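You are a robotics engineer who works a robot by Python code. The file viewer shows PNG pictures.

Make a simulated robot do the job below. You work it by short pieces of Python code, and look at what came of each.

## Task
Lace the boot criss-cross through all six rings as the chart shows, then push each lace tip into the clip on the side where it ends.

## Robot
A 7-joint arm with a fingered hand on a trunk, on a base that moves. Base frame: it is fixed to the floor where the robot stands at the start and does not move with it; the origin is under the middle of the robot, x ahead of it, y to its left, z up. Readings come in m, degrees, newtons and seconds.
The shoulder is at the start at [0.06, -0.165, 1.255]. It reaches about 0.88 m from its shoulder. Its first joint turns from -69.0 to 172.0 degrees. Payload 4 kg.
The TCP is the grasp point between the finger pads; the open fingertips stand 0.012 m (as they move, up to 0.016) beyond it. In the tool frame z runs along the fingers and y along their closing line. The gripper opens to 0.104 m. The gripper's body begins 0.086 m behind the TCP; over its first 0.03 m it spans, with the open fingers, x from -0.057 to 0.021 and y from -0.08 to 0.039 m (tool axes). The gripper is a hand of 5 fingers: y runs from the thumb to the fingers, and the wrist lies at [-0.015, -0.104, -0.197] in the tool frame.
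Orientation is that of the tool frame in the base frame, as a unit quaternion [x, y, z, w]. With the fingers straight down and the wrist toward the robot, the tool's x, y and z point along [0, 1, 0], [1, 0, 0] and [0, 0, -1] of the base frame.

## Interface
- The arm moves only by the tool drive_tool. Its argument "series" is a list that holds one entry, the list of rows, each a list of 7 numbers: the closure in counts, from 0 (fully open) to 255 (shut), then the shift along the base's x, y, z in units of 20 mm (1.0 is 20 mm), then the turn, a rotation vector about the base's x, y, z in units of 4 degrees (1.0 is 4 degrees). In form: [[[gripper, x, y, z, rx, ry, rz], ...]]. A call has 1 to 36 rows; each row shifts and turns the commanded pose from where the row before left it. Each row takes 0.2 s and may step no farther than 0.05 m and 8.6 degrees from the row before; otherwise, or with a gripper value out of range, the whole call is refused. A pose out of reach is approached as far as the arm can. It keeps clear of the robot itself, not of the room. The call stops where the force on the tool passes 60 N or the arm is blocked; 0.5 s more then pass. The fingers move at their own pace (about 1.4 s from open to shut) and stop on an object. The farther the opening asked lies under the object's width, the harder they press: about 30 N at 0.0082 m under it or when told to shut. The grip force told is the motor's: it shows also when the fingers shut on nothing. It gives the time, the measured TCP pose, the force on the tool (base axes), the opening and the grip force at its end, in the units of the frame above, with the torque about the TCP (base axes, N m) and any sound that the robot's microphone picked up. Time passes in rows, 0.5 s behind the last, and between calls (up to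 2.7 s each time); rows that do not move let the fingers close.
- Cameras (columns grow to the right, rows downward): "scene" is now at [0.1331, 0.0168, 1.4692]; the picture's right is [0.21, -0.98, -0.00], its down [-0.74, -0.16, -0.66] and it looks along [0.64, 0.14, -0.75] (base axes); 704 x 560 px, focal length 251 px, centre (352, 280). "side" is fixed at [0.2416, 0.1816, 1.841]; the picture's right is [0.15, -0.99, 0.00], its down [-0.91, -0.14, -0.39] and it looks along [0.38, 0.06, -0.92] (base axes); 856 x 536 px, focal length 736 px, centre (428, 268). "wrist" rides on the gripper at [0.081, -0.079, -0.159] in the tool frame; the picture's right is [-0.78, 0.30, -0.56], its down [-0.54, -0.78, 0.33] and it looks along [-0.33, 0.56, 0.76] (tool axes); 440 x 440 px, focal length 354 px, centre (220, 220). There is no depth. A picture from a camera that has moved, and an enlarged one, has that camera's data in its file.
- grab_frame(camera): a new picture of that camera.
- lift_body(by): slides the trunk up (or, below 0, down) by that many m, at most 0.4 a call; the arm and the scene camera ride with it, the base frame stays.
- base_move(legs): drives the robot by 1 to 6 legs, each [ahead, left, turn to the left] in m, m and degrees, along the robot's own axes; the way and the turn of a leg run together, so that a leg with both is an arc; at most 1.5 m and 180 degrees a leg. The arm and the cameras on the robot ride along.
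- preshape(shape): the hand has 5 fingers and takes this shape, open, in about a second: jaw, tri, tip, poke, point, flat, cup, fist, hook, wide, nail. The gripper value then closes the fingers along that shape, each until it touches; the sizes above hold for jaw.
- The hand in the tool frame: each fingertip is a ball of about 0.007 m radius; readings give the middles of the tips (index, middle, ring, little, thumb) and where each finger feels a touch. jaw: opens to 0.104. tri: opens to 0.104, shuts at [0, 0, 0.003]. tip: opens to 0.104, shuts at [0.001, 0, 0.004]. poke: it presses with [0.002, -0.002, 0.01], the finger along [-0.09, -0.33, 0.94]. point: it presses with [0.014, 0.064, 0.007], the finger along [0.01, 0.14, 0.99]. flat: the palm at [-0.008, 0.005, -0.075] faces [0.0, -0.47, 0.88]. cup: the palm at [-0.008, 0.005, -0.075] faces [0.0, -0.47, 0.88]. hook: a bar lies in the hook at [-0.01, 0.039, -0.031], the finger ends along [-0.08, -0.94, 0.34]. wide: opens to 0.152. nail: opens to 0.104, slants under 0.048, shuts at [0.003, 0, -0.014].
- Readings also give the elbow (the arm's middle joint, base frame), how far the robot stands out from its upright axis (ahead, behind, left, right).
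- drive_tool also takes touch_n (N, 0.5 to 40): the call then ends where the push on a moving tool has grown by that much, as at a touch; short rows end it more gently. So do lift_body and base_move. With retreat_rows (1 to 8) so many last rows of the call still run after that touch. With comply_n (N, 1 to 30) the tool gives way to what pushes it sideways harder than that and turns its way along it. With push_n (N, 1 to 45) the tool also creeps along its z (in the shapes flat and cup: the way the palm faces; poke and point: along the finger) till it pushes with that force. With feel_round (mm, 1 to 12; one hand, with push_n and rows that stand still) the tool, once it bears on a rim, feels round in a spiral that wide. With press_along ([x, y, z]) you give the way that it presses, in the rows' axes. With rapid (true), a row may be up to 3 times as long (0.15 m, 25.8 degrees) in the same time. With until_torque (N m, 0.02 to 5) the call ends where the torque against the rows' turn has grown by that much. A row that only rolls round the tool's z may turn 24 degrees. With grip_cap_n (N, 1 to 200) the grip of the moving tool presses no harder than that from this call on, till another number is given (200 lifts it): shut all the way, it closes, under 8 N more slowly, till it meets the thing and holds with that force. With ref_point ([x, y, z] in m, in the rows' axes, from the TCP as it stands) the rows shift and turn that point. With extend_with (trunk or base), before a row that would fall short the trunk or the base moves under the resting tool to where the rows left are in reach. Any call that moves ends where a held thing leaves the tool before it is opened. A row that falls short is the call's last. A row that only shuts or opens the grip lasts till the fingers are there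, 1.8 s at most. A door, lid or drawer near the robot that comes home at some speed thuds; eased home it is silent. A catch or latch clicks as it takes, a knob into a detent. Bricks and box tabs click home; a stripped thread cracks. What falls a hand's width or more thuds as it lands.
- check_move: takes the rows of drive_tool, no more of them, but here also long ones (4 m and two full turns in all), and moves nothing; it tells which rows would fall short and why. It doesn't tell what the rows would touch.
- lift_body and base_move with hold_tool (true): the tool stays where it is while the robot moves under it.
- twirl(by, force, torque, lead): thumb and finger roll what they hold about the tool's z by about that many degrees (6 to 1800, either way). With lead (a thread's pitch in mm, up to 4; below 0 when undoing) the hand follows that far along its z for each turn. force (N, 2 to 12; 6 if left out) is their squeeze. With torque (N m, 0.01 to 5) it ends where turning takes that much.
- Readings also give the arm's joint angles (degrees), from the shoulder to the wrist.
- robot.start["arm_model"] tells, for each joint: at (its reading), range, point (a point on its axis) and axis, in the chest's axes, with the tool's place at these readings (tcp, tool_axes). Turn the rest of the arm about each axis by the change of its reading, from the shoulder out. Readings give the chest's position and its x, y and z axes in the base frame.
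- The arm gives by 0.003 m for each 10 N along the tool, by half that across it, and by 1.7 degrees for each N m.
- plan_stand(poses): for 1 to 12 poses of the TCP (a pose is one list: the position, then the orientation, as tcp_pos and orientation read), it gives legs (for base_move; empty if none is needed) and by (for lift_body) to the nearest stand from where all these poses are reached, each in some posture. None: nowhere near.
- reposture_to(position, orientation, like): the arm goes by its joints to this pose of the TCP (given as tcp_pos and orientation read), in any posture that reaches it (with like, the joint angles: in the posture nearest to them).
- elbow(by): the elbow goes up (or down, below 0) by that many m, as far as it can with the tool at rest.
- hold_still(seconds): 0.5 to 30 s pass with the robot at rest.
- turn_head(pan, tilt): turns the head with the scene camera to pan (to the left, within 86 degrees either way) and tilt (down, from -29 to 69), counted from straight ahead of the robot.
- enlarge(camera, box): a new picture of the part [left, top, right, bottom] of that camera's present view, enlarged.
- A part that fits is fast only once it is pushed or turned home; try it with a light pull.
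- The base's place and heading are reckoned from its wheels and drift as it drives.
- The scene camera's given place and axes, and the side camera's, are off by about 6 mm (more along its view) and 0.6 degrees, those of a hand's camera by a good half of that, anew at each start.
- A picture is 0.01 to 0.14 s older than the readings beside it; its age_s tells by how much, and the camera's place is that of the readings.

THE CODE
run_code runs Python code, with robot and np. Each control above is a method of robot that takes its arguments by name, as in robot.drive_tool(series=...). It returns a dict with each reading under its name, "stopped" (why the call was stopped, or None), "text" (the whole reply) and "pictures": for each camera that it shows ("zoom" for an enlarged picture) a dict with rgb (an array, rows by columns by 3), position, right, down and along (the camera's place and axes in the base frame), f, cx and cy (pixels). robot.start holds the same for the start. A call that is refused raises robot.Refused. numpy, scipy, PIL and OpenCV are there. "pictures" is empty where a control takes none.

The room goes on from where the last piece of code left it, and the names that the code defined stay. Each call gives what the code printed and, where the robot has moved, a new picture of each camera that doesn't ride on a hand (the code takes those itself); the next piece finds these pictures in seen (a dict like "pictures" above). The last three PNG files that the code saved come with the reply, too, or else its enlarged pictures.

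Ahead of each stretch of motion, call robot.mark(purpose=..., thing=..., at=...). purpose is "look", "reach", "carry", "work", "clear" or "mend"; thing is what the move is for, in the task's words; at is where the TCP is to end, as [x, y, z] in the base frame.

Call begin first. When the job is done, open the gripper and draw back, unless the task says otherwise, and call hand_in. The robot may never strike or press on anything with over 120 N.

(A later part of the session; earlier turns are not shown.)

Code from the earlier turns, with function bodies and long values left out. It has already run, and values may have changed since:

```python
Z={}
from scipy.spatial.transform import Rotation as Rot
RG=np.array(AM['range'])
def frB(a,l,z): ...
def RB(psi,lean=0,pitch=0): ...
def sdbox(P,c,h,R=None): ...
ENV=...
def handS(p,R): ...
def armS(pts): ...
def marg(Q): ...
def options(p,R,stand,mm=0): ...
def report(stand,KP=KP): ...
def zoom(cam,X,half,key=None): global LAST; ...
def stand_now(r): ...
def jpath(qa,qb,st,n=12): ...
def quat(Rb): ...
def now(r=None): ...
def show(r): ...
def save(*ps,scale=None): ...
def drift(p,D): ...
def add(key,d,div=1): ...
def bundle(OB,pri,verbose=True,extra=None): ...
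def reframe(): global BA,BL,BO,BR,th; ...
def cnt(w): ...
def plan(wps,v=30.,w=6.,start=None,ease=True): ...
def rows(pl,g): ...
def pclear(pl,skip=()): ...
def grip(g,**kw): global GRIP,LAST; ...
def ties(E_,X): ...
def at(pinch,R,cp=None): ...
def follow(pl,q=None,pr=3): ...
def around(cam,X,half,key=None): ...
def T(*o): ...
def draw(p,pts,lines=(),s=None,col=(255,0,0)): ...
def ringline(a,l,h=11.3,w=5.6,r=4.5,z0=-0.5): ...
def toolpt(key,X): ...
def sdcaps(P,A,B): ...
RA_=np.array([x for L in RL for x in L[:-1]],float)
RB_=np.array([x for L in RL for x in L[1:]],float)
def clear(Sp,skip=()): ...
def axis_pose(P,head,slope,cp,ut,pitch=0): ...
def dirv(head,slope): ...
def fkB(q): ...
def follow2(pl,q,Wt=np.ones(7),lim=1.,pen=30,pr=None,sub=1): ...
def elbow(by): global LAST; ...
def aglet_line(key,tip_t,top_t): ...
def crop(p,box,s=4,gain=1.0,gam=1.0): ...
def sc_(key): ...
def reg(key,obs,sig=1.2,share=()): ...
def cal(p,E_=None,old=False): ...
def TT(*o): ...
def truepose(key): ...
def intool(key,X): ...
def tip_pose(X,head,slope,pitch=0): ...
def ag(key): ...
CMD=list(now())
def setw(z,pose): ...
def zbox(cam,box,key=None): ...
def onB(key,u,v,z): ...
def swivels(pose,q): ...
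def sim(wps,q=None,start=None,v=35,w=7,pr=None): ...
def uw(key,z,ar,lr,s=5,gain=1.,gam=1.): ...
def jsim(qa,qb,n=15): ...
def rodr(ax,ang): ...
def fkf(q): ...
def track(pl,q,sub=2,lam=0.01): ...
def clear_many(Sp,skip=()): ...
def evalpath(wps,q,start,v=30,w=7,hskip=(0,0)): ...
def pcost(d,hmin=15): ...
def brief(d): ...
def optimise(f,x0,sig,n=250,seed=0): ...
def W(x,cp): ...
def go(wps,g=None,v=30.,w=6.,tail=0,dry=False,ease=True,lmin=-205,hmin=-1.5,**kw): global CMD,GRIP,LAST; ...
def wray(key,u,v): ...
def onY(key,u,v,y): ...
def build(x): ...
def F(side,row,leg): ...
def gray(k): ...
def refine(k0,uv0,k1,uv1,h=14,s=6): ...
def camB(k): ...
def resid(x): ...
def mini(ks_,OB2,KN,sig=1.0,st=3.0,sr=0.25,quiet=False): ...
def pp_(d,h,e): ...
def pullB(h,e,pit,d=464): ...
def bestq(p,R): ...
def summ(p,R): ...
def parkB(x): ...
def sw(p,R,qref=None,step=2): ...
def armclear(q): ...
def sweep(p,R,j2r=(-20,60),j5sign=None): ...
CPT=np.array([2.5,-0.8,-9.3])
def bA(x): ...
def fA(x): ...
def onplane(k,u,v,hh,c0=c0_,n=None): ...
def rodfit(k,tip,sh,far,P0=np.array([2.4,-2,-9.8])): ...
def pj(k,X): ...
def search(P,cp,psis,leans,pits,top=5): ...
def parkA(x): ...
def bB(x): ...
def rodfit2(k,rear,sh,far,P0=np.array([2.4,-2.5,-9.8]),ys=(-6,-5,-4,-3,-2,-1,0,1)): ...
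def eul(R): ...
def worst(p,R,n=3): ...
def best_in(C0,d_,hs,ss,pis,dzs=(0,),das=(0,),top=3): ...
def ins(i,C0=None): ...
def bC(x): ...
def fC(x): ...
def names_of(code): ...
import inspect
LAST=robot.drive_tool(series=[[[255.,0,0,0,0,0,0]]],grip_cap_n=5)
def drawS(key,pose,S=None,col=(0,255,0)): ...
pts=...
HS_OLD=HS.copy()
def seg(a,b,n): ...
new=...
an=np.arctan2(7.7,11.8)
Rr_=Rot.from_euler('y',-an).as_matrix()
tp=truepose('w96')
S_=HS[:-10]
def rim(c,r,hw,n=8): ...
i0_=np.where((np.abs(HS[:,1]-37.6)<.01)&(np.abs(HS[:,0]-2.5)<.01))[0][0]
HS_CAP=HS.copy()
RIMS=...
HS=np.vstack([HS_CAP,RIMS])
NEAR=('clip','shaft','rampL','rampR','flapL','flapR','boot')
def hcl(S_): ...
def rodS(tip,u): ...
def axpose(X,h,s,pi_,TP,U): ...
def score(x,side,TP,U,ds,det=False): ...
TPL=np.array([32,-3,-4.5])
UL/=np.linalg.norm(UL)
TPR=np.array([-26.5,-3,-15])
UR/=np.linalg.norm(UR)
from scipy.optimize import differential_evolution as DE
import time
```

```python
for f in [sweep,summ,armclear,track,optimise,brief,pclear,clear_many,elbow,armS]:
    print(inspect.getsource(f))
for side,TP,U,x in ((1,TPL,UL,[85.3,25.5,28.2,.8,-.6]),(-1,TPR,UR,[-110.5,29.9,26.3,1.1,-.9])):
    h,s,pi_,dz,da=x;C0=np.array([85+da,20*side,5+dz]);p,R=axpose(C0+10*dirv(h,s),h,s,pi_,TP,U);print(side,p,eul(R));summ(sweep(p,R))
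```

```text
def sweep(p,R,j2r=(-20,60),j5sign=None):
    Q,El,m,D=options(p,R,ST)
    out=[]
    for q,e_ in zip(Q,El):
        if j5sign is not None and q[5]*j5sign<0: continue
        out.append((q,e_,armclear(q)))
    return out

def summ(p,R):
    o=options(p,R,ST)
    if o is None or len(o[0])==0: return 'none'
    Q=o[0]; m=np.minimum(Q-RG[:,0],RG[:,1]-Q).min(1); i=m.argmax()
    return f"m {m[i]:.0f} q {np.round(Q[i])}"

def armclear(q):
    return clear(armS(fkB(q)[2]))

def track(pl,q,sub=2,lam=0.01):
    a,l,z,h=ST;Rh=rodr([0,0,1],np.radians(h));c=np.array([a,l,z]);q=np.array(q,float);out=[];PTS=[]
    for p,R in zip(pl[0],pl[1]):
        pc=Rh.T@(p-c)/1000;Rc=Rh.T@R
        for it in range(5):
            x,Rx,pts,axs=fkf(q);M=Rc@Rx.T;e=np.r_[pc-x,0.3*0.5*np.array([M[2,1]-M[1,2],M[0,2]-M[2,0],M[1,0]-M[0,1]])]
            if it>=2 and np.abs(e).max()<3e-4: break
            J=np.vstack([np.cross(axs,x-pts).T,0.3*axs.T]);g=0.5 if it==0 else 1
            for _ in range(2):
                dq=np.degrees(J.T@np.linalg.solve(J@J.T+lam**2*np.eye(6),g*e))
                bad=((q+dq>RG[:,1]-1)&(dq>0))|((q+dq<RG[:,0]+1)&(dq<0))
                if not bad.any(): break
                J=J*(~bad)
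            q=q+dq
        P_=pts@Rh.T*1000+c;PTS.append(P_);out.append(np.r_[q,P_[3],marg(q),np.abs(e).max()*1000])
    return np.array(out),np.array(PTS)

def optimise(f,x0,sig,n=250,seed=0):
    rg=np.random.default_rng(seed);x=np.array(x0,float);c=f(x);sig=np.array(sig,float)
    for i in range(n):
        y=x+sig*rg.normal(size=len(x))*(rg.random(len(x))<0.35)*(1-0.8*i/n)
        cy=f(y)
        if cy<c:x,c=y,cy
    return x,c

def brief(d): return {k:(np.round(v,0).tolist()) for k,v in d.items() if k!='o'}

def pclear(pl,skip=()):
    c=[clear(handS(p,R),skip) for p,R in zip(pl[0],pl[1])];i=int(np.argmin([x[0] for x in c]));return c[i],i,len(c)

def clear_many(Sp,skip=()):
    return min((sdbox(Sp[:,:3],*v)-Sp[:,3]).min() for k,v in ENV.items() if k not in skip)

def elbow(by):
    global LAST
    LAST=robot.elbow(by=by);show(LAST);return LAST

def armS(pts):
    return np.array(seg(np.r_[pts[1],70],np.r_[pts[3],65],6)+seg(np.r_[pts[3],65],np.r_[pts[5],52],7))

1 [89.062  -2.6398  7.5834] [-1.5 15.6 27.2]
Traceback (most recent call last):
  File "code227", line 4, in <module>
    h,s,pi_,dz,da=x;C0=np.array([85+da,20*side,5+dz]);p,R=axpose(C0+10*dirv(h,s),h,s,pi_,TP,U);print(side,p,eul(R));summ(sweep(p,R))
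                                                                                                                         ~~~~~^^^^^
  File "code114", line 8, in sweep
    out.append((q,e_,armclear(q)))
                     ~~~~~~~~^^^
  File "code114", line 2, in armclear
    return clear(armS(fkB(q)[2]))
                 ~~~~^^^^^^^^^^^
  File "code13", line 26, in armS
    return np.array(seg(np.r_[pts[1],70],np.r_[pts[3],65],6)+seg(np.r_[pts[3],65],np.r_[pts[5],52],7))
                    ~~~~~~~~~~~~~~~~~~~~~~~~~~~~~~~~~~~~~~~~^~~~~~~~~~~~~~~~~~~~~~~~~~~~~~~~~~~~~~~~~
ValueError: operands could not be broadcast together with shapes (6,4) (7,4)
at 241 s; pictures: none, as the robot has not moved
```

```python
def seg(a,b,n): return list(np.linspace(np.array(a,float),np.array(b,float),n))
for side,TP,U,x in ((1,TPL,UL,[85.3,25.5,28.2,.8,-.6]),(-1,TPR,UR,[-110.5,29.9,26.3,1.1,-.9])):
    h,s,pi_,dz,da=x;C0=np.array([85+da,20*side,5+dz]);p,R=axpose(C0+10*dirv(h,s),h,s,pi_,TP,U);print(side,p,eul(R),summ(p,R))
    for q,e_,c in sweep(p,R,j5sign=-1)[::4]: print('   ',np.round(q),np.round(e_),c)
print(LAST['joint angles'],RG)
for psi in (-150,-120,-90,-60,-30,0,30,60,90,120,150,180):
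    for P in ((0,-170,-199),(100,-160,-199)):
        p,R=at(P,RB(psi,-3,2),CPT);print(psi,P,clear(handS(p,R),('table','hangR')),summ(p,R))
```

```text
1 [89.062  -2.6398  7.5834] [-1.5 15.6 27.2] m 23 q [  82.   74. -107.  121.    1.  -53.   80.]
    [ 109.   69. -139.  121.   -1.  -53.   93.] [-279. -181.  300.] (34.1, 'wall')
    [ 44.  74. -65. 121.   4. -54.  67.] [-327. -189.  196.] (25.6, 'wall')
    [ 11.  58. -20. 121.   8. -56.  41.] [-359. -153.   92.] (62.3, 'wall')
    [  5.  38.  -3. 121.  10. -59.  16.] [-370.  -77.    6.] (74.0, 'toe')
    [  6.  18.   9. 121.  11. -64.  -8.] [-357.   24.  -48.] (65.1, 'toe')
    [ 11.  -2.  22. 121.  10. -67. -32.] [-324.  133.  -59.] (58.0, 'toe')
    [ 21. -19.  36. 121.   7. -71. -54.] [-275.  232.  -26.] (59.6, 'toe')
    [-51. 140.   4. 121.  -8. -56. 133.] [-195.  -89.  418.] (83.6, 'toe')
    [-59. 120.  23. 121.  -4. -54. 107.] [-251. -160.  346.] (55.1, 'wall')
-1 [97.1099 -3.1153  8.4328] [-12.6 -38.   30.6] m 30 q [ 23.  78. -50. 114. -17. -31. 136.]
    [  98.   78. -133.  114.  -30.  -37.  162.] [-324. -197.  269.] (17.6, 'wall')
    [ 10.  74. -33. 114. -12. -30. 126.] [-378. -192.  173.] (22.6, 'wall')
    [ -5.  56.  -5. 114.  13. -30.  84.] [-410. -148.   77.] (43.6, 'toe')
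    [ -4.  36.   8. 114.  30. -38.  49.] [-412.  -71.   -2.] (43.7, 'toe')
    [  1.  17.  20. 114.  36. -49.  24.] [-386.   24.  -51.] (43.7, 'toe')
    [ 10.  -0.  33. 114.  36. -62.   4.] [-335.  122.  -61.] (38.4, 'toe')
    [ 22. -15.  48. 114.  31. -73. -15.] [-269.  205.  -31.] (35.1, 'toe')
    [ 92. -19. 126. 114.  -6. -90. -85.] [-80. 222. 269.] (43.7, 'toe')
    [ 106.   -5.  143.  114.  -18.  -85. -105.] [-77. 145. 349.] (43.7, 'toe')
    [ -56.  135.   -3.  114.  -36.  -58. -157.] [-203. -112.  389.] (43.5, 'toe')
[11.3, 50.6, 3.8, 105.6, 53.9, -73.1, 9.5] [[ -66.  170.]
 [ -23.  147.]
 [-147.  147.]
 [   2.  144.]
 [-164.  164.]
 [-115.  115.]
 [-172.  172.]]
-150 (0, -170, -199) (-1.5, 'boot') m 28 q [  71.   45. -114.   52.  -94.   87.  -17.]
-150 (100, -160, -199) (-14.7, 'shaft') none
-120 (0, -170, -199) (-31.6, 'boot') m 32 q [  68.   53. -108.   71. -118.   83.  -28.]
-120 (100, -160, -199) (-44.9, 'shaft') m 35 q [  68.   33. -108.   37.   69.  -80.  136.]
-90 (0, -170, -199) (-49.6, 'toe') m 38 q [ 57.  62. -95.  85.  39. -76. 134.]
-90 (100, -160, -199) (-42.6, 'boot') m 44 q [  65.   47. -101.   61.   48.  -71.  126.]
-60 (0, -170, -199) (-25.2, 'plate') m 53 q [ 43.  70. -82.  91.  24. -58. 114.]
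-60 (100, -160, -199) (-17.2, 'boot') m 59 q [ 55.  56. -87.  72.  32. -56. 104.]
-30 (0, -170, -199) (-24.9, 'toe') m 54 q [ 38.  76. -79.  90.  21. -32.  91.]
-30 (100, -160, -199) (-17.9, 'boot') m 70 q [ 40.  61. -67.  72.  35. -36.  68.]
0 (0, -170, -199) (6.5, 'plate') m 63 q [ 29.  76. -68.  81.  82. -12.   5.]
0 (100, -160, -199) (6.2, 'toe') m 60 q [ 51.  63. -84.  62.  99. -17.  -9.]
30 (0, -170, -199) (-23.6, 'wall') m 63 q [ 40.  72. -77.  65. -37.  34. 101.]
30 (100, -160, -199) (-13.6, 'wall') m 38 q [ 45.  53. -61.  40. 123. -47. -72.]
60 (0, -170, -199) (-53.7, 'wall') m 42 q [ 36.  58. -50.  44. 121. -69. -99.]
60 (100, -160, -199) (-43.7, 'wall') none
90 (0, -170, -199) (-54.8, 'wall') none
90 (100, -160, -199) (-44.8, 'wall') none
120 (0, -170, -199) (-37.6, 'wall') none
120 (100, -160, -199) (-27.6, 'wall') none
150 (0, -170, -199) (-30.0, 'wall') none
150 (100, -160, -199) (-20.0, 'wall') none
180 (0, -170, -199) (8.3, 'wall') m 22 q [  65.   13.  108.   24. -117.  -92.  145.]
180 (100, -160, -199) (18.3, 'wall') none
at 241 s; pictures: none, as the robot has not moved
```

```python
import linecache
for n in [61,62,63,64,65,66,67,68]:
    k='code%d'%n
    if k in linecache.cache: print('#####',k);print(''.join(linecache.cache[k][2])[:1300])
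print([k for k in Z if k[1:].isdigit() and 48<=int(k[1:])<=53])
save(uw('s51',-199,(-150,90),(60,340),3)) if False else None
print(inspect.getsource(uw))
```

```text
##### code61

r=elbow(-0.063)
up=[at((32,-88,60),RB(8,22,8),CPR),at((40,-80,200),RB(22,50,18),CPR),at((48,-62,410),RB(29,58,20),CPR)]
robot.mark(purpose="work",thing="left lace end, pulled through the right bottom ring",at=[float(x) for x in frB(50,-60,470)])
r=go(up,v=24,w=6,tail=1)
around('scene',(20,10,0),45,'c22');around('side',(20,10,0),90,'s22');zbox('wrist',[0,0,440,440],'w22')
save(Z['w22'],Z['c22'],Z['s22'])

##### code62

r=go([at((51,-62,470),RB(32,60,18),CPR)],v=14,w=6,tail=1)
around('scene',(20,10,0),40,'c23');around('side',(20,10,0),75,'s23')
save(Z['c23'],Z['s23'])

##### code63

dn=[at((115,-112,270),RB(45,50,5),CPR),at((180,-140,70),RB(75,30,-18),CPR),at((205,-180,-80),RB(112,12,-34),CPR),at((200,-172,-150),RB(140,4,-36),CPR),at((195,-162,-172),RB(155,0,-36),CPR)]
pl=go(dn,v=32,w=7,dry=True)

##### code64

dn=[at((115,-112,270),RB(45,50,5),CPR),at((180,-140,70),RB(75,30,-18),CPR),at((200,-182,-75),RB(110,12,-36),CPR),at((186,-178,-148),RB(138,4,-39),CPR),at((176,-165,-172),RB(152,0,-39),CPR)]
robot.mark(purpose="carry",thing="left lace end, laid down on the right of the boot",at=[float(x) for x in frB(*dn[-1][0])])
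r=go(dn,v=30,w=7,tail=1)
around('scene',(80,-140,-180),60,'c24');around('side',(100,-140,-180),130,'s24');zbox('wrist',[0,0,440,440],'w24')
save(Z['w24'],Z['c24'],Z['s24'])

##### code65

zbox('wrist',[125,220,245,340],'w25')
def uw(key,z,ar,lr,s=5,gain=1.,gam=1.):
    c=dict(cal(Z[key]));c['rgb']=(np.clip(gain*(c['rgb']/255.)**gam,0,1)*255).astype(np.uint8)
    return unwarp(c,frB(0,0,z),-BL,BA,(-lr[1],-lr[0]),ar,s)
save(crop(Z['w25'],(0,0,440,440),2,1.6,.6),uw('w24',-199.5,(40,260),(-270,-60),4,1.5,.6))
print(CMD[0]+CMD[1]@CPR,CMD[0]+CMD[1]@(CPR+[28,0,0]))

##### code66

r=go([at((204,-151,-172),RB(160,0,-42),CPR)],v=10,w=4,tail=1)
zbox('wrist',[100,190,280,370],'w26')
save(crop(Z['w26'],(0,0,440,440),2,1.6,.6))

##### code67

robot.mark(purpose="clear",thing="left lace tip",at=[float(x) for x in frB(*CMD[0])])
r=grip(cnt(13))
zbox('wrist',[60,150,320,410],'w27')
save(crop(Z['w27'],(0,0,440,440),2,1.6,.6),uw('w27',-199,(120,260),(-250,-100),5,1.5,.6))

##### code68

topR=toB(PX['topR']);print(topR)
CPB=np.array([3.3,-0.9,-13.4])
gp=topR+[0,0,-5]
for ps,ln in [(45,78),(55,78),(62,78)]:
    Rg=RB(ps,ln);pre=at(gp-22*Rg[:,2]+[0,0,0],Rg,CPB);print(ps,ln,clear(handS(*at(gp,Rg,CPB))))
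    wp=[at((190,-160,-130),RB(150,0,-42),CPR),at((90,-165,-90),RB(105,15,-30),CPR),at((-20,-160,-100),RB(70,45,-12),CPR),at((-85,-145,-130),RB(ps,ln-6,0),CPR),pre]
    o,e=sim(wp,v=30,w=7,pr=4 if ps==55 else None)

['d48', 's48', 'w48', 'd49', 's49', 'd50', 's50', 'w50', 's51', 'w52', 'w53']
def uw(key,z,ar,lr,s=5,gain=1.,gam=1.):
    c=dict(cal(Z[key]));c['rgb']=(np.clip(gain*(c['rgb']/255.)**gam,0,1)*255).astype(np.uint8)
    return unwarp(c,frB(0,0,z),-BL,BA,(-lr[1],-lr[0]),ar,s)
at 241 s; pictures: none, as the robot has not moved
```

```python
save(Z['w52'],Z['w26'],uw('w24',-199.5,(0,280),(-280,-40),3,1.5,.6))
```

```text
at 241 s; pictures: v0.png, v1.png, v2.png
```

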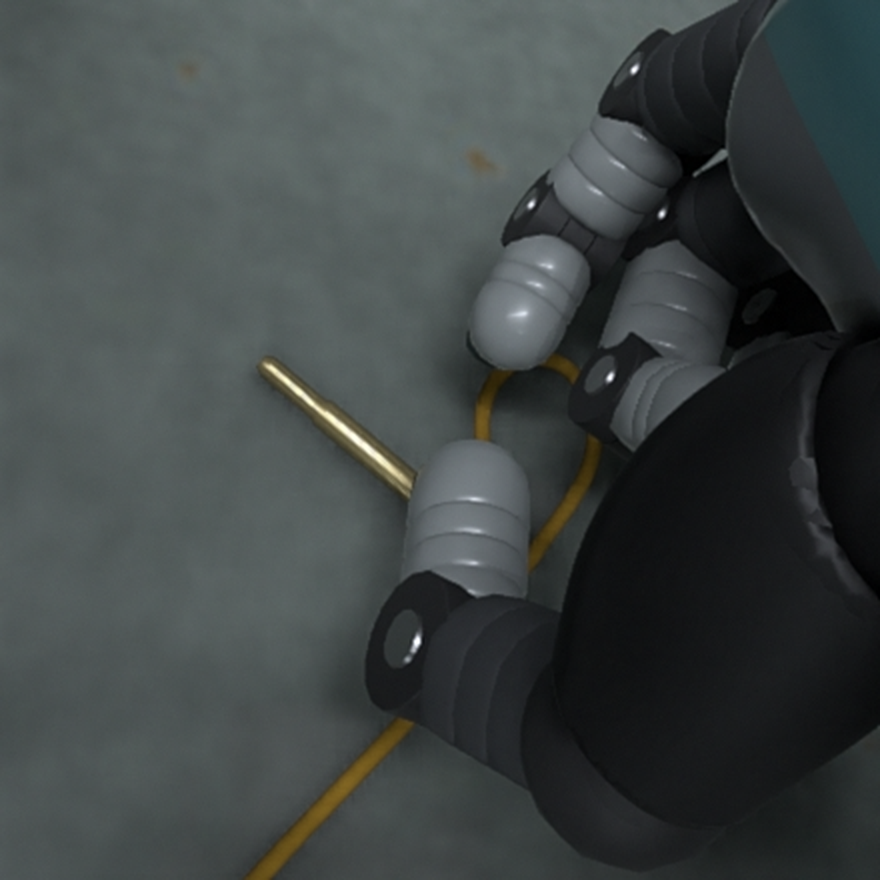

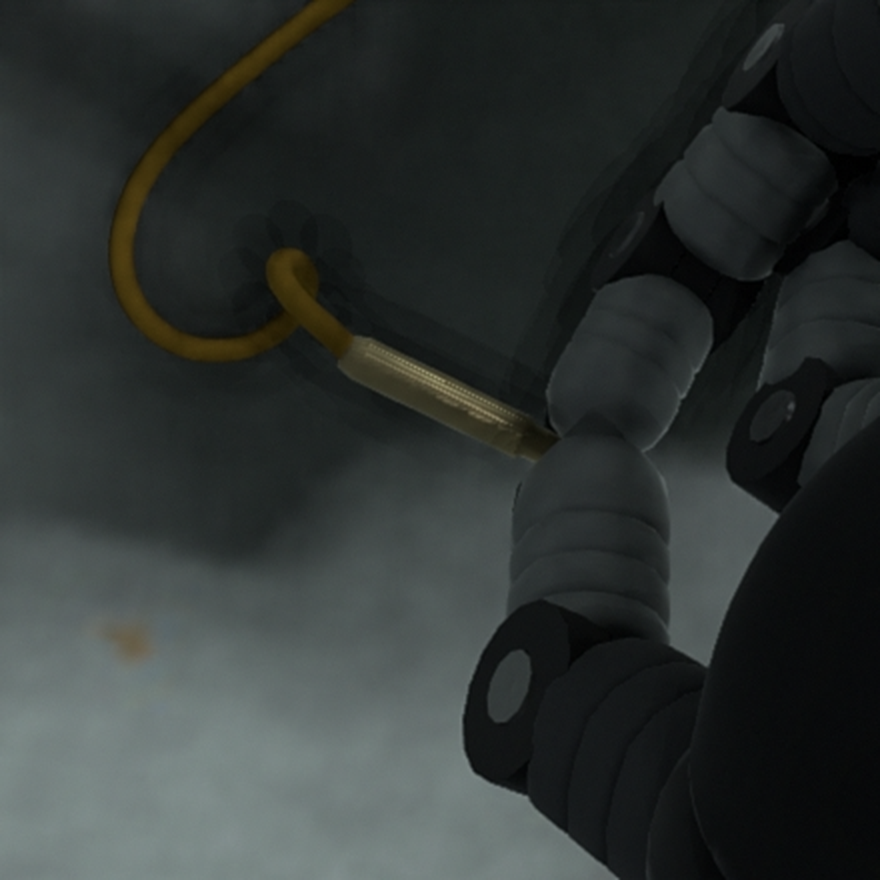

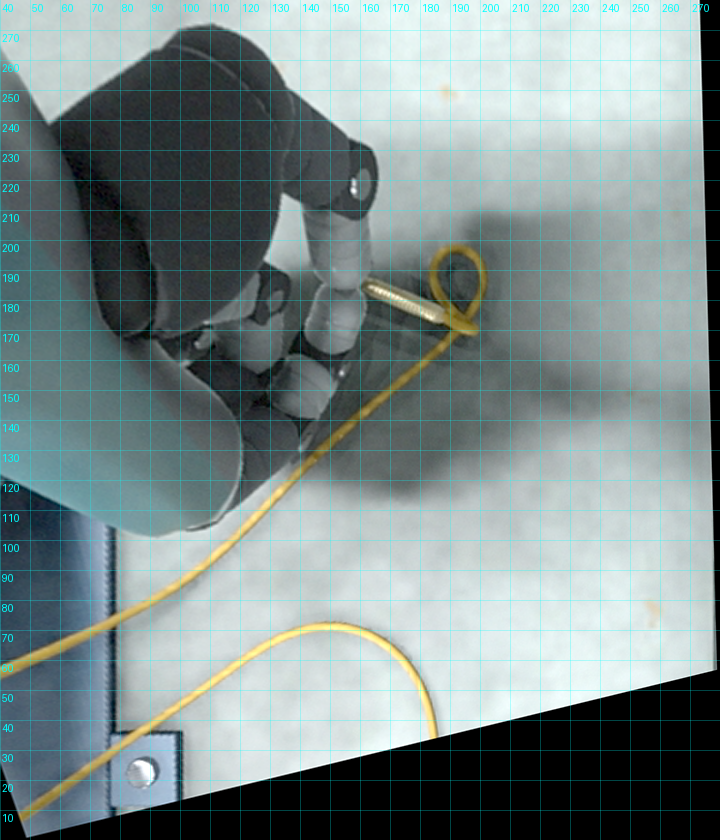

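```python
CMD[0]=CMD[0]+Z['w95']['dl']*0.8
pk=np.array([2.3,-2.5,-9.6]);RING=np.array([55,-20,9.])
q_now=np.array(LAST['joint angles'])
up=[at((60,-85,25),RB(6,10,6),pk),at((66,-108,115),RB(14,38,14),pk),at((75,-120,270),RB(22,52,18),pk)]
up2=[at((81,-126,365),RB(26,55,18),pk),at((83,-128,402),RB(28,56,18),pk)]
print([np.linalg.norm(w[0]+w[1]@pk-RING) for w in up+up2])
d=evalpath(up+up2,q_now,CMD,v=20,w=6);print(brief(d))
def parkB(x):
    return [at((110,-165,270),RB(45,x[0],x[1]),pk),at((135,-188,70),RB(75,x[2],x[3]),pk),at((158,-192,-70),RB(108,x[4],x[5]),pk),at((172,-178,-145),RB(138,x[6],x[7]),pk),at((175,-153,-176),RB(158,0,x[8]),pk)]
x0=np.array([48,5,30,-18,12,-36,4,-39,-40.])
d2=evalpath(parkB(x0),d['q'],up2[-1],v=30,w=7);print(brief(d2));print(np.round(d2['o'][::2]))
```

```text
[np.float64(67.12674578735364), np.float64(138.20636743652588), np.float64(280.2159881234474), np.float64(372.3546696363562), np.float64(408.530292634463)]
{'hand': 24.0, 'arm': 117.0, 'el': -183.0, 'm': 23.0, 'err': 0.0, 'step': 5.0, 'L': 558.0, 'q': [66.0, 62.0, -14.0, 108.0, 42.0, -83.0, -25.0], 'elb': [-256.0, -168.0, 222.0], 'n': 24}
{'hand': 10.0, 'arm': 23.0, 'el': -184.0, 'm': 2.0, 'err': 0.0, 'step': 8.0, 'L': 893.0, 'q': [57.0, 32.0, -49.0, 27.0, 58.0, -72.0, -170.0], 'elb': [-155.0, -40.0, 124.0], 'n': 25}
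[[  63.   63.  -13.  108.   45.  -81.  -27. -263. -171.  218.   34.    0.]
 [  54.   67.  -10.  104.   55.  -74.  -35. -289. -180.  208.   40.    0.]
 [  47.   68.   -8.   98.   65.  -70.  -47. -305. -184.  199.   45.    0.]
 [  44.   68.   -9.   92.   72.  -70.  -60. -305. -182.  190.   45.    0.]
 [  45.   65.  -13.   85.   76.  -74.  -73. -294. -175.  181.   41.    0.]
 [  48.   61.  -19.   76.   77.  -79.  -85. -275. -164.  172.   36.    0.]
 [  51.   57.  -24.   67.   75.  -83.  -97. -249. -149.  165.   32.    0.]
 [  54.   52.  -31.   58.   70.  -84. -110. -224. -130.  158.   31.    0.]
 [  58.   46.  -38.   46.   64.  -83. -123. -194. -104.  153.   32.    0.]
 [  60.   40.  -43.   36.   61.  -80. -137. -171.  -78.  148.   34.    0.]
 [  61.   35.  -46.   26.   59.  -76. -153. -152.  -52.  144.   19.    0.]
 [  60.   32.  -48.   24.   58.  -73. -165. -149.  -40.  134.    7.    0.]
 [  57.   32.  -49.   27.   58.  -72. -170. -155.  -40.  124.    2.    0.]]
at 241 s; pictures: none, as the robot has not moved
```

```python
robot.mark(purpose="work", thing="pull the lace through the right middle ring", at=[float(x) for x in frB(*up2[-1][0])])
r=go(up,v=19,w=6)
p1=around('side',np.array([35,10,-10.]),70,'d98')
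p2=around('scene',np.array([35,10,-10.]),50,'s98')
p=zbox('wrist',[130,210,290,370],'w98')
save(p1,p2,p)
```

```text
rows 18 hand ((24.2, 'boot'), 0, 18) elbow l min -183 joint margin 23 err 0.2 arm (115.6, 'toe') end [  33.   68.   -4.  120.   33.  -74.   -7. -324. -183.  175.]
t 245.2 stop None tcpB [  78.5 -127.4  265.2] F [0.0, -0.8, 0.9] w 0.0001 gf 2.6 q [33.4, 68.1, -4.4, 121.0, 32.6, -74.2, -6.5] elbow [-327. -182.  175.] tips [0.0043, 0.0038, -0.0125] [0.002, -0.0095, -0.0139] chestz 1.2549
    touch: [[0.0026, -0.001, -0.0091], -, -, -, [0.0019, -0.0043, -0.0093]]
    joints allow a turn about the tool's z of: [250.0, -210.0]
read-cmd [-3.23 -0.48 -1.72] [ 0.09 -0.16  0.02]
at 245 s; pictures: scene, side, v0.png, v1.png, v2.png
```

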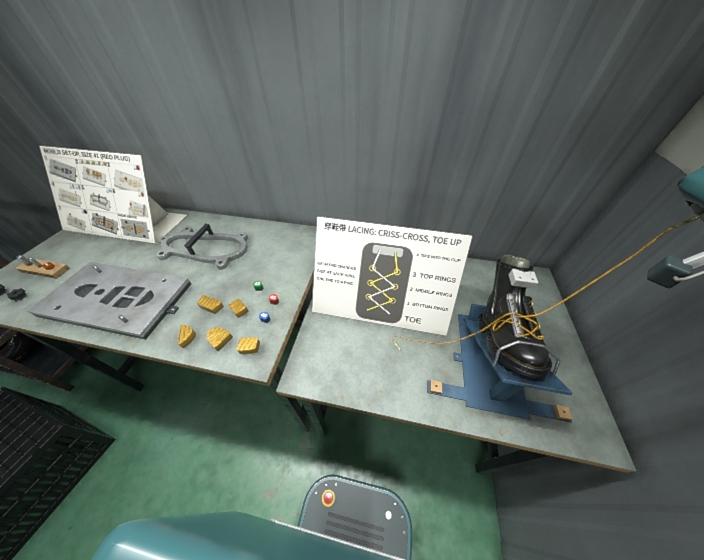

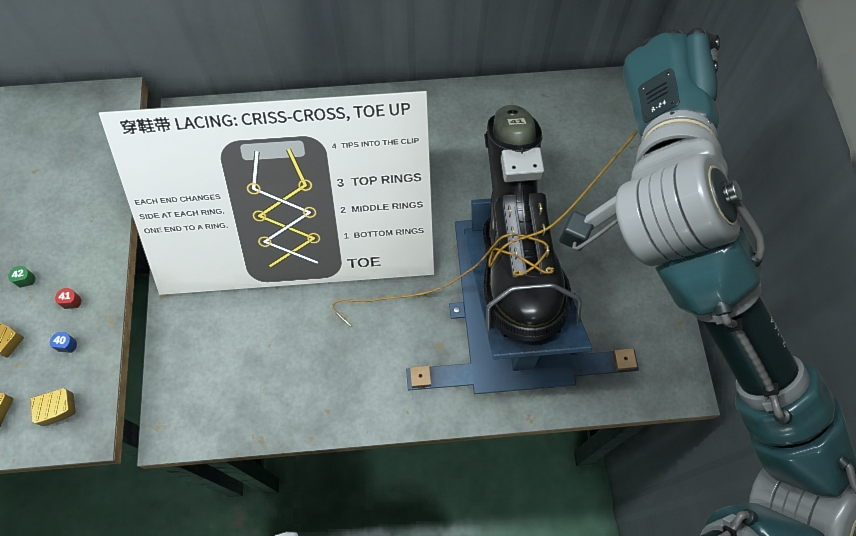

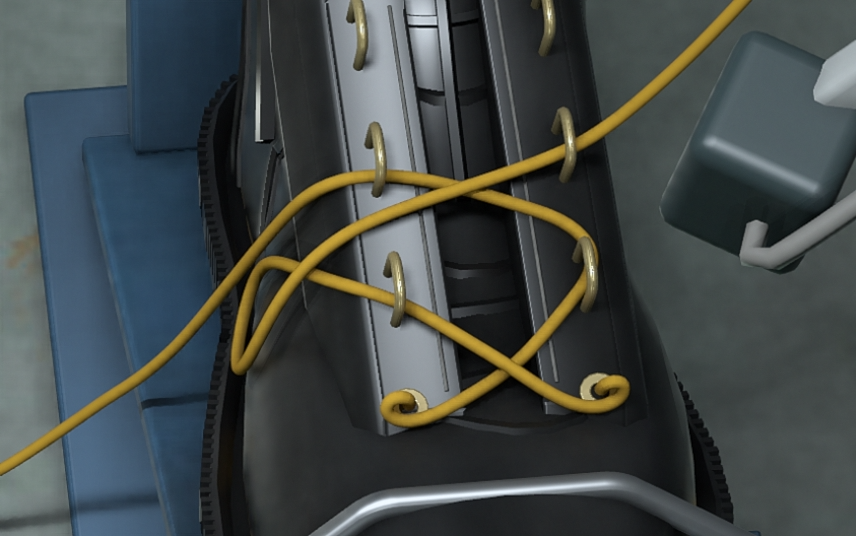

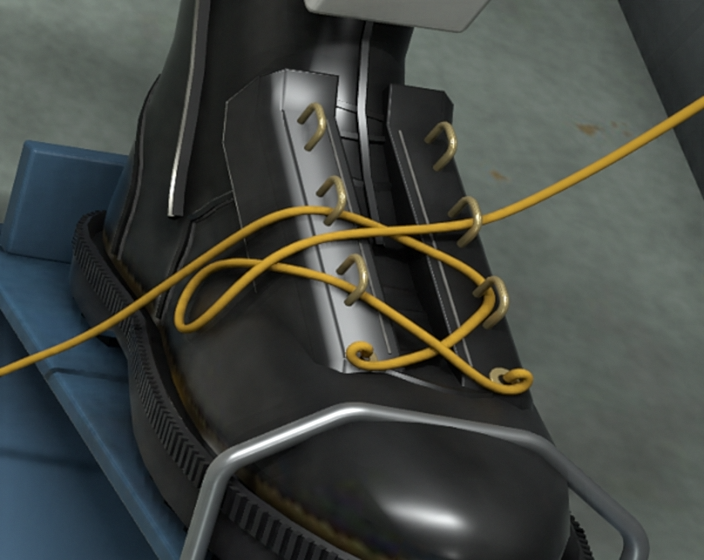

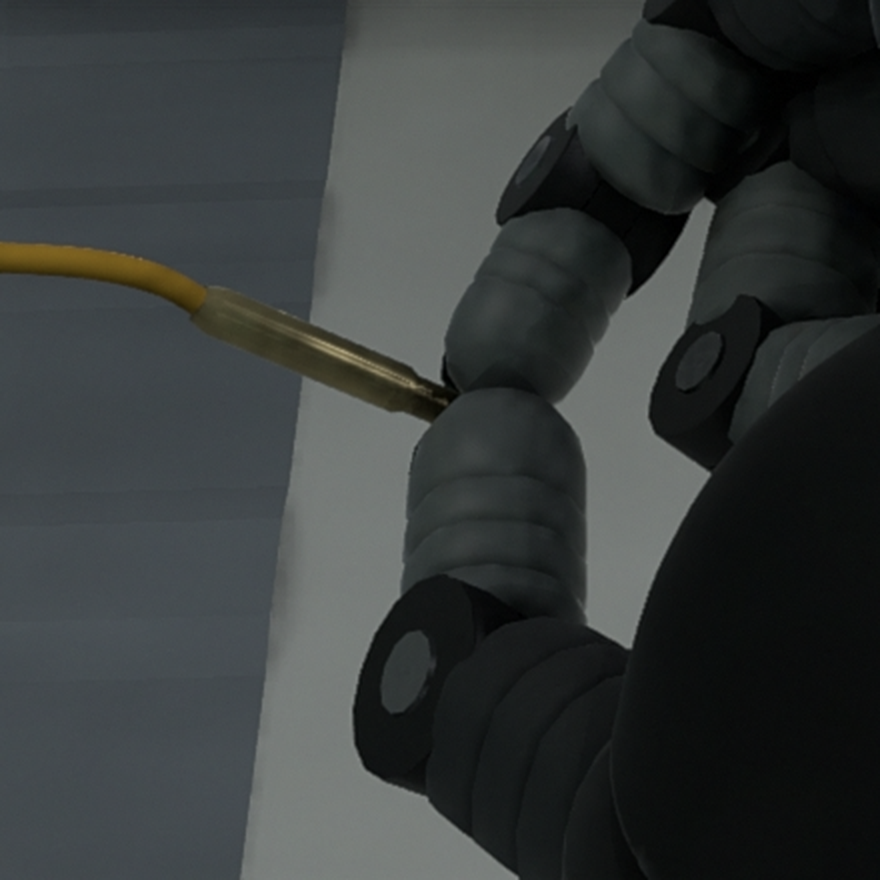

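```python
r=go(up2[:1],v=15,w=6)
p2=around('scene',np.array([35,10,-10.]),40,'s99')
p=zbox('wrist',[130,210,290,370],'w99')
save(p2,p)
```

```text
rows 8 hand ((139.7, 'wall'), 7, 8) elbow l min -183 joint margin 24 err 0.1 arm (245.1, 'toe') end [  57.   65.  -12.  112.   40.  -81.  -20. -276. -174.  207.]
t 247.2 stop None tcpB [  88.  -133.3  363.2] F [0.0, 0.5, -0.2] w 0.0001 gf 3.1 q [57.9, 64.7, -12.5, 112.6, 40.5, -81.0, -19.9] elbow [-278. -173.  211.] tips [0.0043, 0.0038, -0.0125] [0.0032, -0.0089, -0.0146] chestz 1.2549
    touch: [[0.0014, -0.0012, -0.0092], -, -, -, [0.0022, -0.0038, -0.0073]]
    joints allow a turn about the tool's z of: [250.0, -190.0]
read-cmd [-0.22 -0.61  0.82] [-0.04  0.06  0.16]
at 247 s; pictures: scene, side, v0.png, v1.png
```

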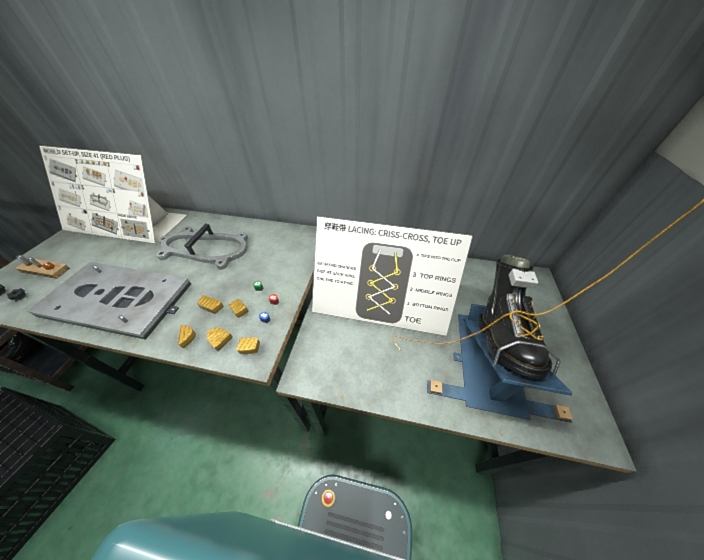

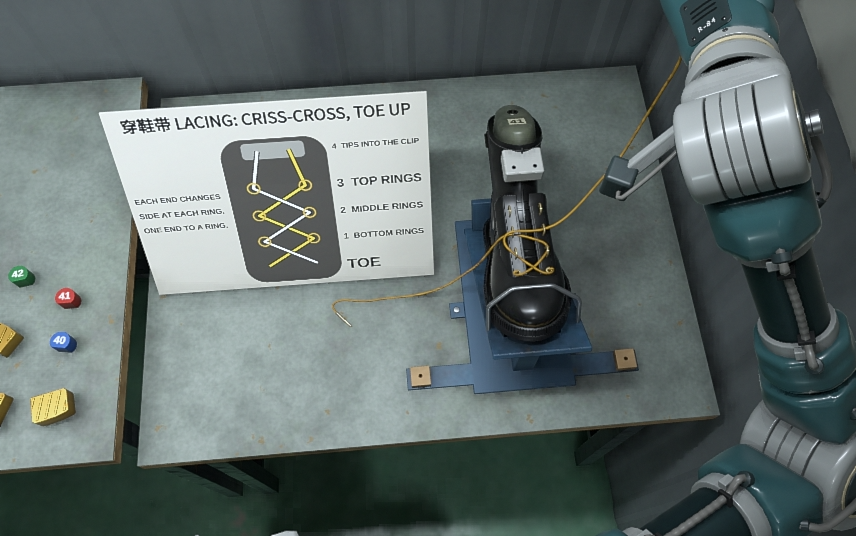

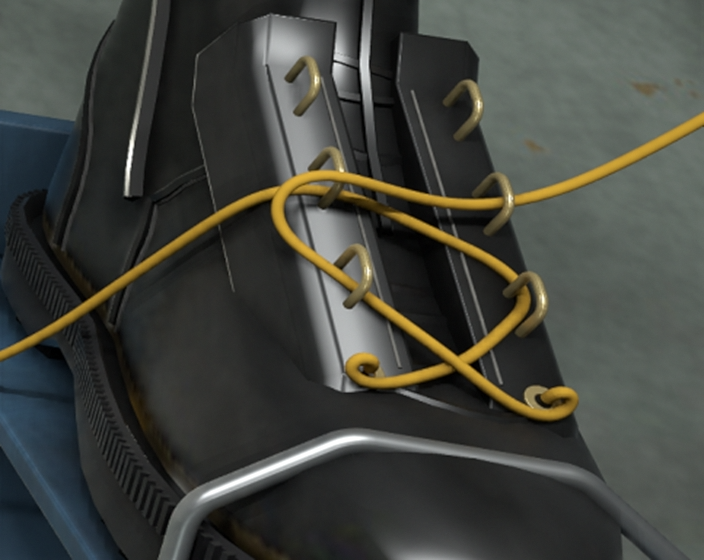

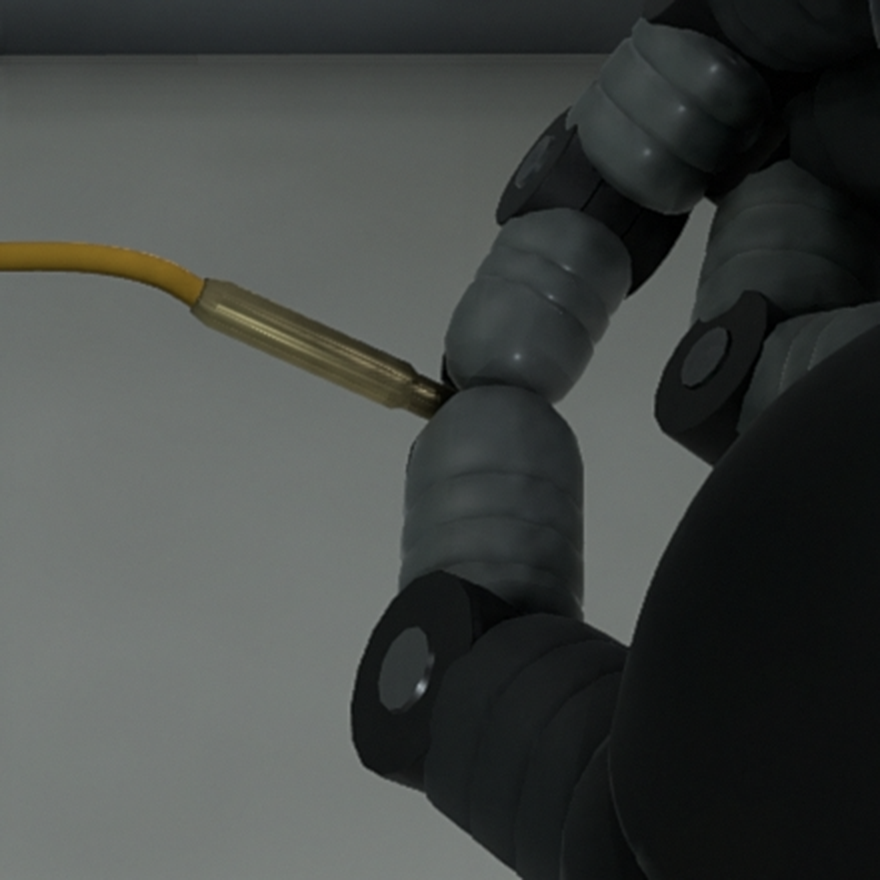

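```python
p1=around('side',np.array([45,5,0.]),50,'d99')
p2=around('scene',np.array([45,10,0.]),20,'s99b')
save(p1,p2)
```

```text
at 248 s; pictures: v0.png, v1.png
```

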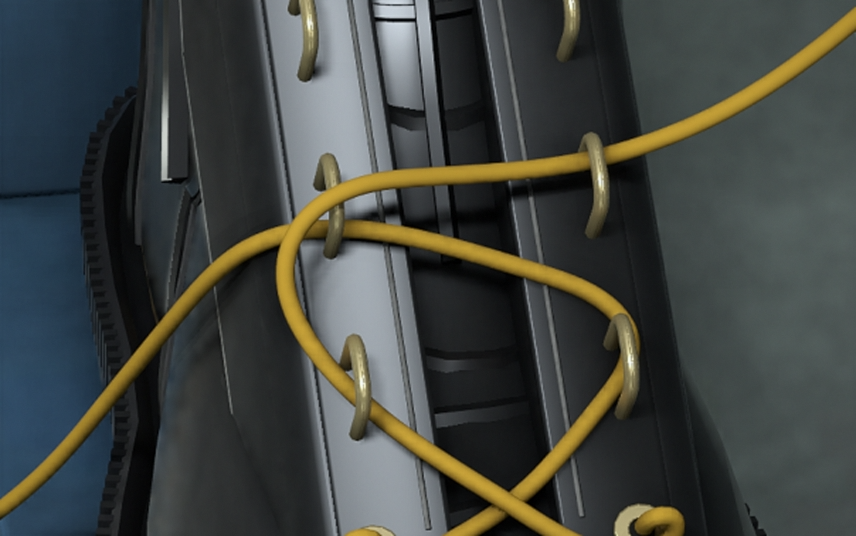

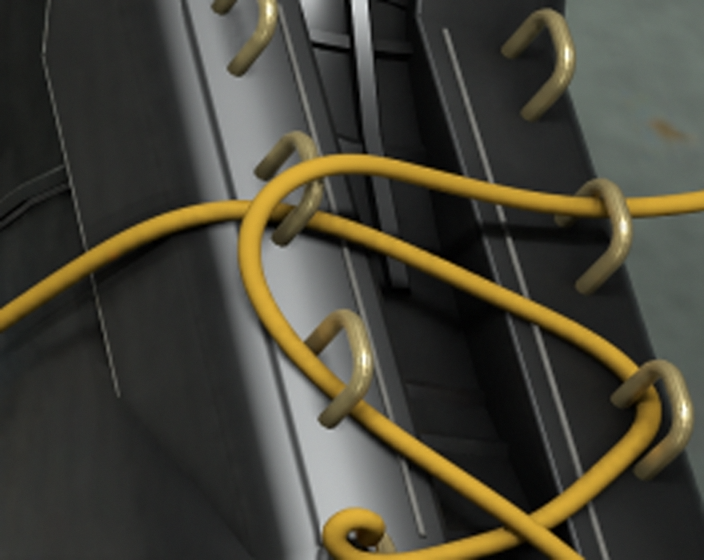

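```python
r=go(up2[1:],v=7,w=6)
p1=around('side',np.array([45,5,0.]),50,'d100')
p2=around('scene',np.array([45,0,0.]),26,'s100')
p=zbox('wrist',[130,210,290,370],'w100')
save(p1,p2,p)
```

```text
rows 7 hand ((136.7, 'wall'), 6, 7) elbow l min -174 joint margin 32 err 0.0 arm (240.8, 'toe') end [  66.   62.  -15.  108.   43.  -83.  -25. -256. -168.  223.]
t 250.1 stop None tcpB [  89.3 -137.1  398.9] F [1.1, -0.3, 0.3] w 0.0001 gf 3.4 q [66.1, 62.3, -14.5, 108.5, 42.6, -83.1, -25.0] elbow [-257. -165.  225.] tips [0.0043, 0.0038, -0.0125] [0.0032, -0.0089, -0.0146] chestz 1.2549
    touch: [[0.0013, -0.0008, -0.0087], -, -, -, [0.0023, -0.004, -0.0078]]
    joints allow a turn about the tool's z of: [250.0, -180.0]
read-cmd [-1.11 -2.53 -0.63] [ 0.17 -0.15  0.2 ]
at 250 s; pictures: scene, side, v0.png, v1.png, v2.png
```

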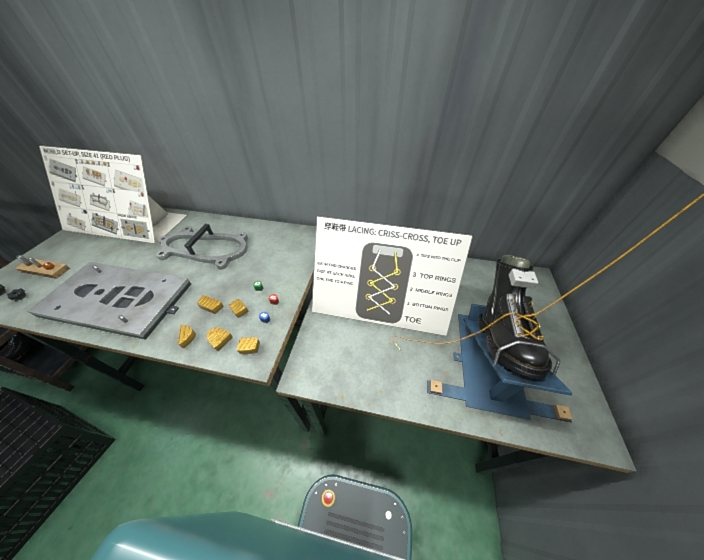

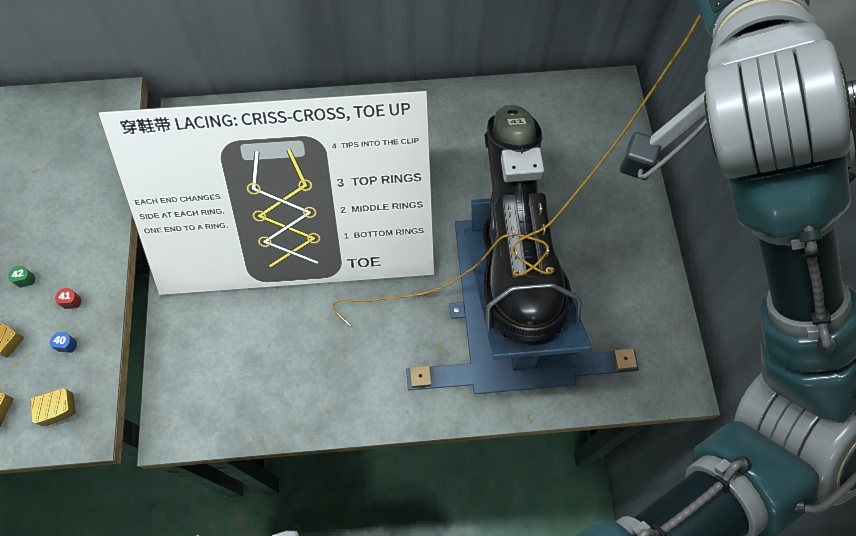

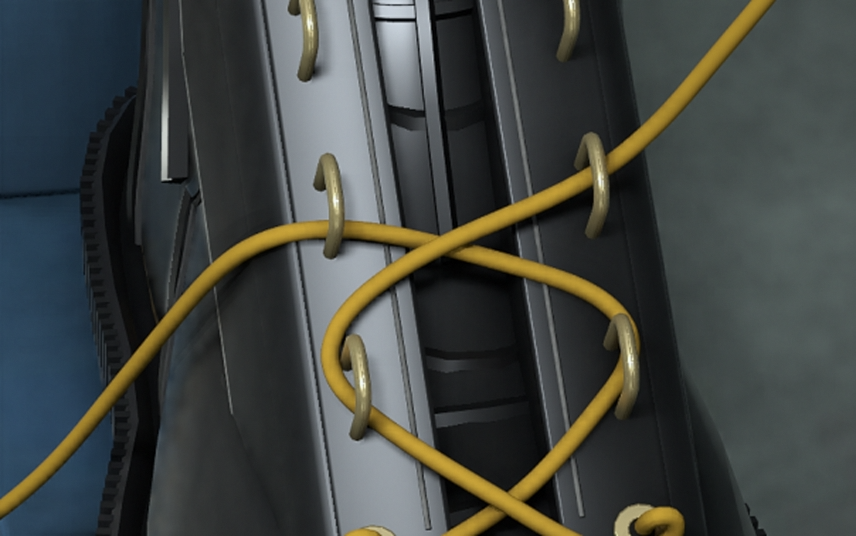

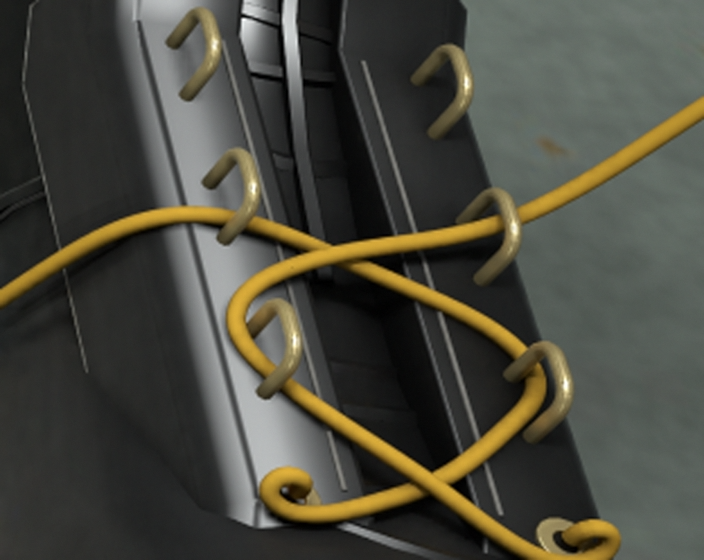

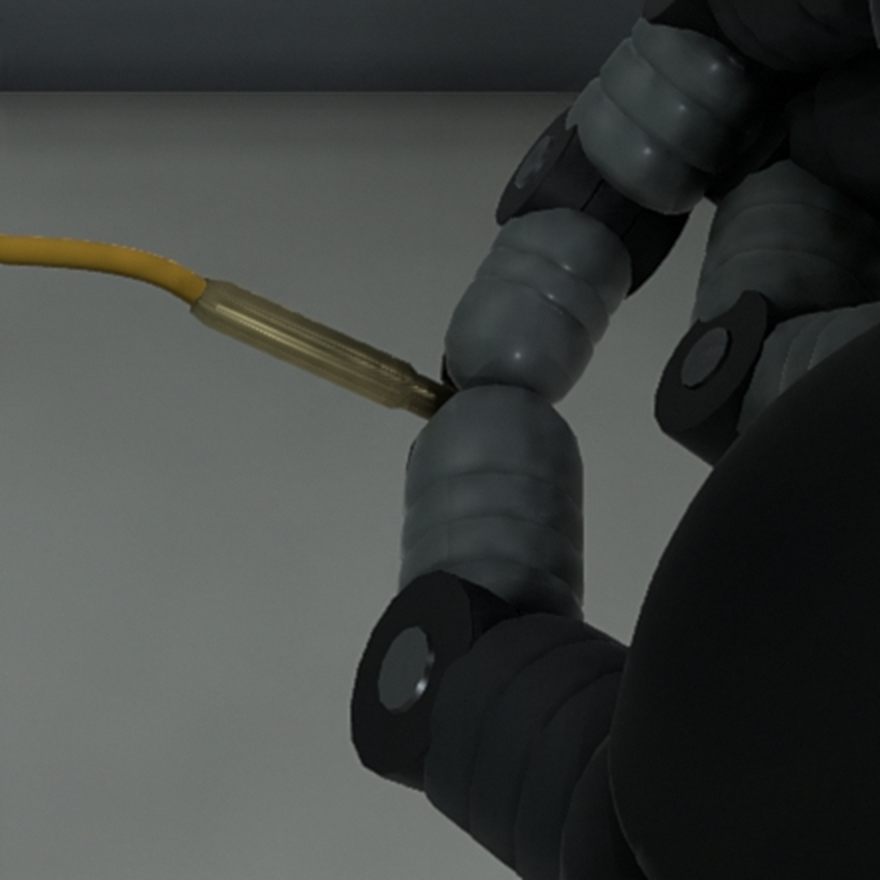

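```python
q_now=np.array(LAST['joint angles'])
for P in ((130,-195),(110,-195),(150,-190)):
    for psi in (-30,-20,-10,0):
        p,R=at((*P,-199),RB(psi,-5,2.5),CPT);print(P,psi,clear(handS(p,R),('table','hangR')),summ(p,R))
def parkB(x):
    return [at((95,-175,270),RB(45,x[0],x[1]),pk),at((105,-200,70),RB(75,x[2],x[3]),pk),at((123,-210,-70),RB(108,x[4],x[5]),pk),at((137,-197,-145),RB(138,x[6],x[7]),pk),at((141,-172,-176),RB(160,x[9],x[8]),pk)]
x0=np.array([48,5,30,-18,12,-36,4,-39,-40.,0])
d2=evalpath(parkB(x0),q_now,CMD,v=30,w=7);print(brief(d2));print(np.round(d2['o'][::2]))
pl=plan(parkB(x0),30,7,start=tuple(CMD));print([clear(handS(p,R)) for p,R in zip(pl[0],pl[1])][::2])
```

```text
(130, -195) -30 (14.3, 'wall') m 56 q [ 55.  58. -89.  58.  50. -24.  63.]
(130, -195) -20 (13.0, 'wall') m 53 q [ 54.  58. -87.  55.  72. -18.  33.]
(130, -195) -10 (13.5, 'wall') m 48 q [ 59.  57. -96.  50. 113. -16. -11.]
(130, -195) 0 (-3.9, 'wall') m 40 q [ 51.  55. -77.  42. 122. -26. -39.]
(110, -195) -30 (14.3, 'wall') m 62 q [ 46.  61. -76.  64.  45. -27.  62.]
(110, -195) -20 (13.0, 'wall') m 59 q [ 52.  62. -85.  61.  64. -18.  40.]
(110, -195) -10 (13.5, 'wall') m 54 q [ 51.  61. -84.  56.  98. -17.  -1.]
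(110, -195) 0 (-3.9, 'wall') m 47 q [ 43.  58. -65.  49. 110. -27. -32.]
(150, -190) -30 (16.5, 'boot') m 51 q [ 58.  54. -91.  53.  55. -23.  59.]
(150, -190) -20 (18.0, 'wall') m 48 q [ 61.  54. -99.  50.  82. -16.  30.]
(150, -190) -10 (18.5, 'wall') m 42 q [ 60.  53. -97.  44. 119. -17. -16.]
(150, -190) 0 (1.1, 'wall') m 34 q [ 54.  50. -80.  36. 126. -28. -42.]
{'hand': 4.0, 'arm': 35.0, 'el': -190.0, 'm': 4.0, 'err': 0.0, 'step': 8.0, 'L': 896.0, 'q': [50.0, 41.0, -47.0, 42.0, 59.0, -75.0, -168.0], 'elb': [-199.0, -82.0, 111.0], 'n': 25}
[[  63.   64.  -13.  108.   45.  -81.  -27. -266. -172.  219.   34.    0.]
 [  52.   69.   -8.  104.   57.  -74.  -35. -300. -184.  210.   40.    0.]
 [  42.   71.   -4.   99.   68.  -69.  -47. -323. -190.  203.   45.    0.]
 [  38.   71.   -5.   94.   76.  -69.  -61. -327. -189.  196.   46.    0.]
 [  39.   69.   -9.   87.   80.  -73.  -74. -319. -185.  186.   42.    0.]
 [  41.   66.  -14.   80.   80.  -78.  -86. -301. -176.  175.   37.    0.]
 [  45.   61.  -21.   72.   78.  -83.  -98. -278. -163.  164.   32.    0.]
 [  48.   56.  -28.   64.   72.  -84. -110. -255. -147.  153.   31.    0.]
 [  51.   51.  -35.   54.   66.  -84. -122. -227. -126.  144.   31.    0.]
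 [  52.   47.  -39.   47.   62.  -82. -136. -210. -108.  135.   33.    0.]
 [  53.   43.  -43.   41.   61.  -78. -150. -196.  -90.  126.   22.    0.]
 [  51.   41.  -45.   40.   60.  -76. -162. -195.  -83.  117.   10.    0.]
 [  50.   41.  -47.   42.   59.  -75. -168. -199.  -82.  111.    4.    0.]]
[(130.3, 'wall'), (106.1, 'wall'), (70.0, 'wall'), (42.6, 'wall'), (23.3, 'wall'), (9.8, 'wall'), (4.3, 'wall'), (13.0, 'wall'), (20.7, 'wall'), (11.4, 'wall'), (7.0, 'wall'), (8.9, 'wall'), (9.8, 'table')]
at 250 s; pictures: none, as the robot has not moved
```

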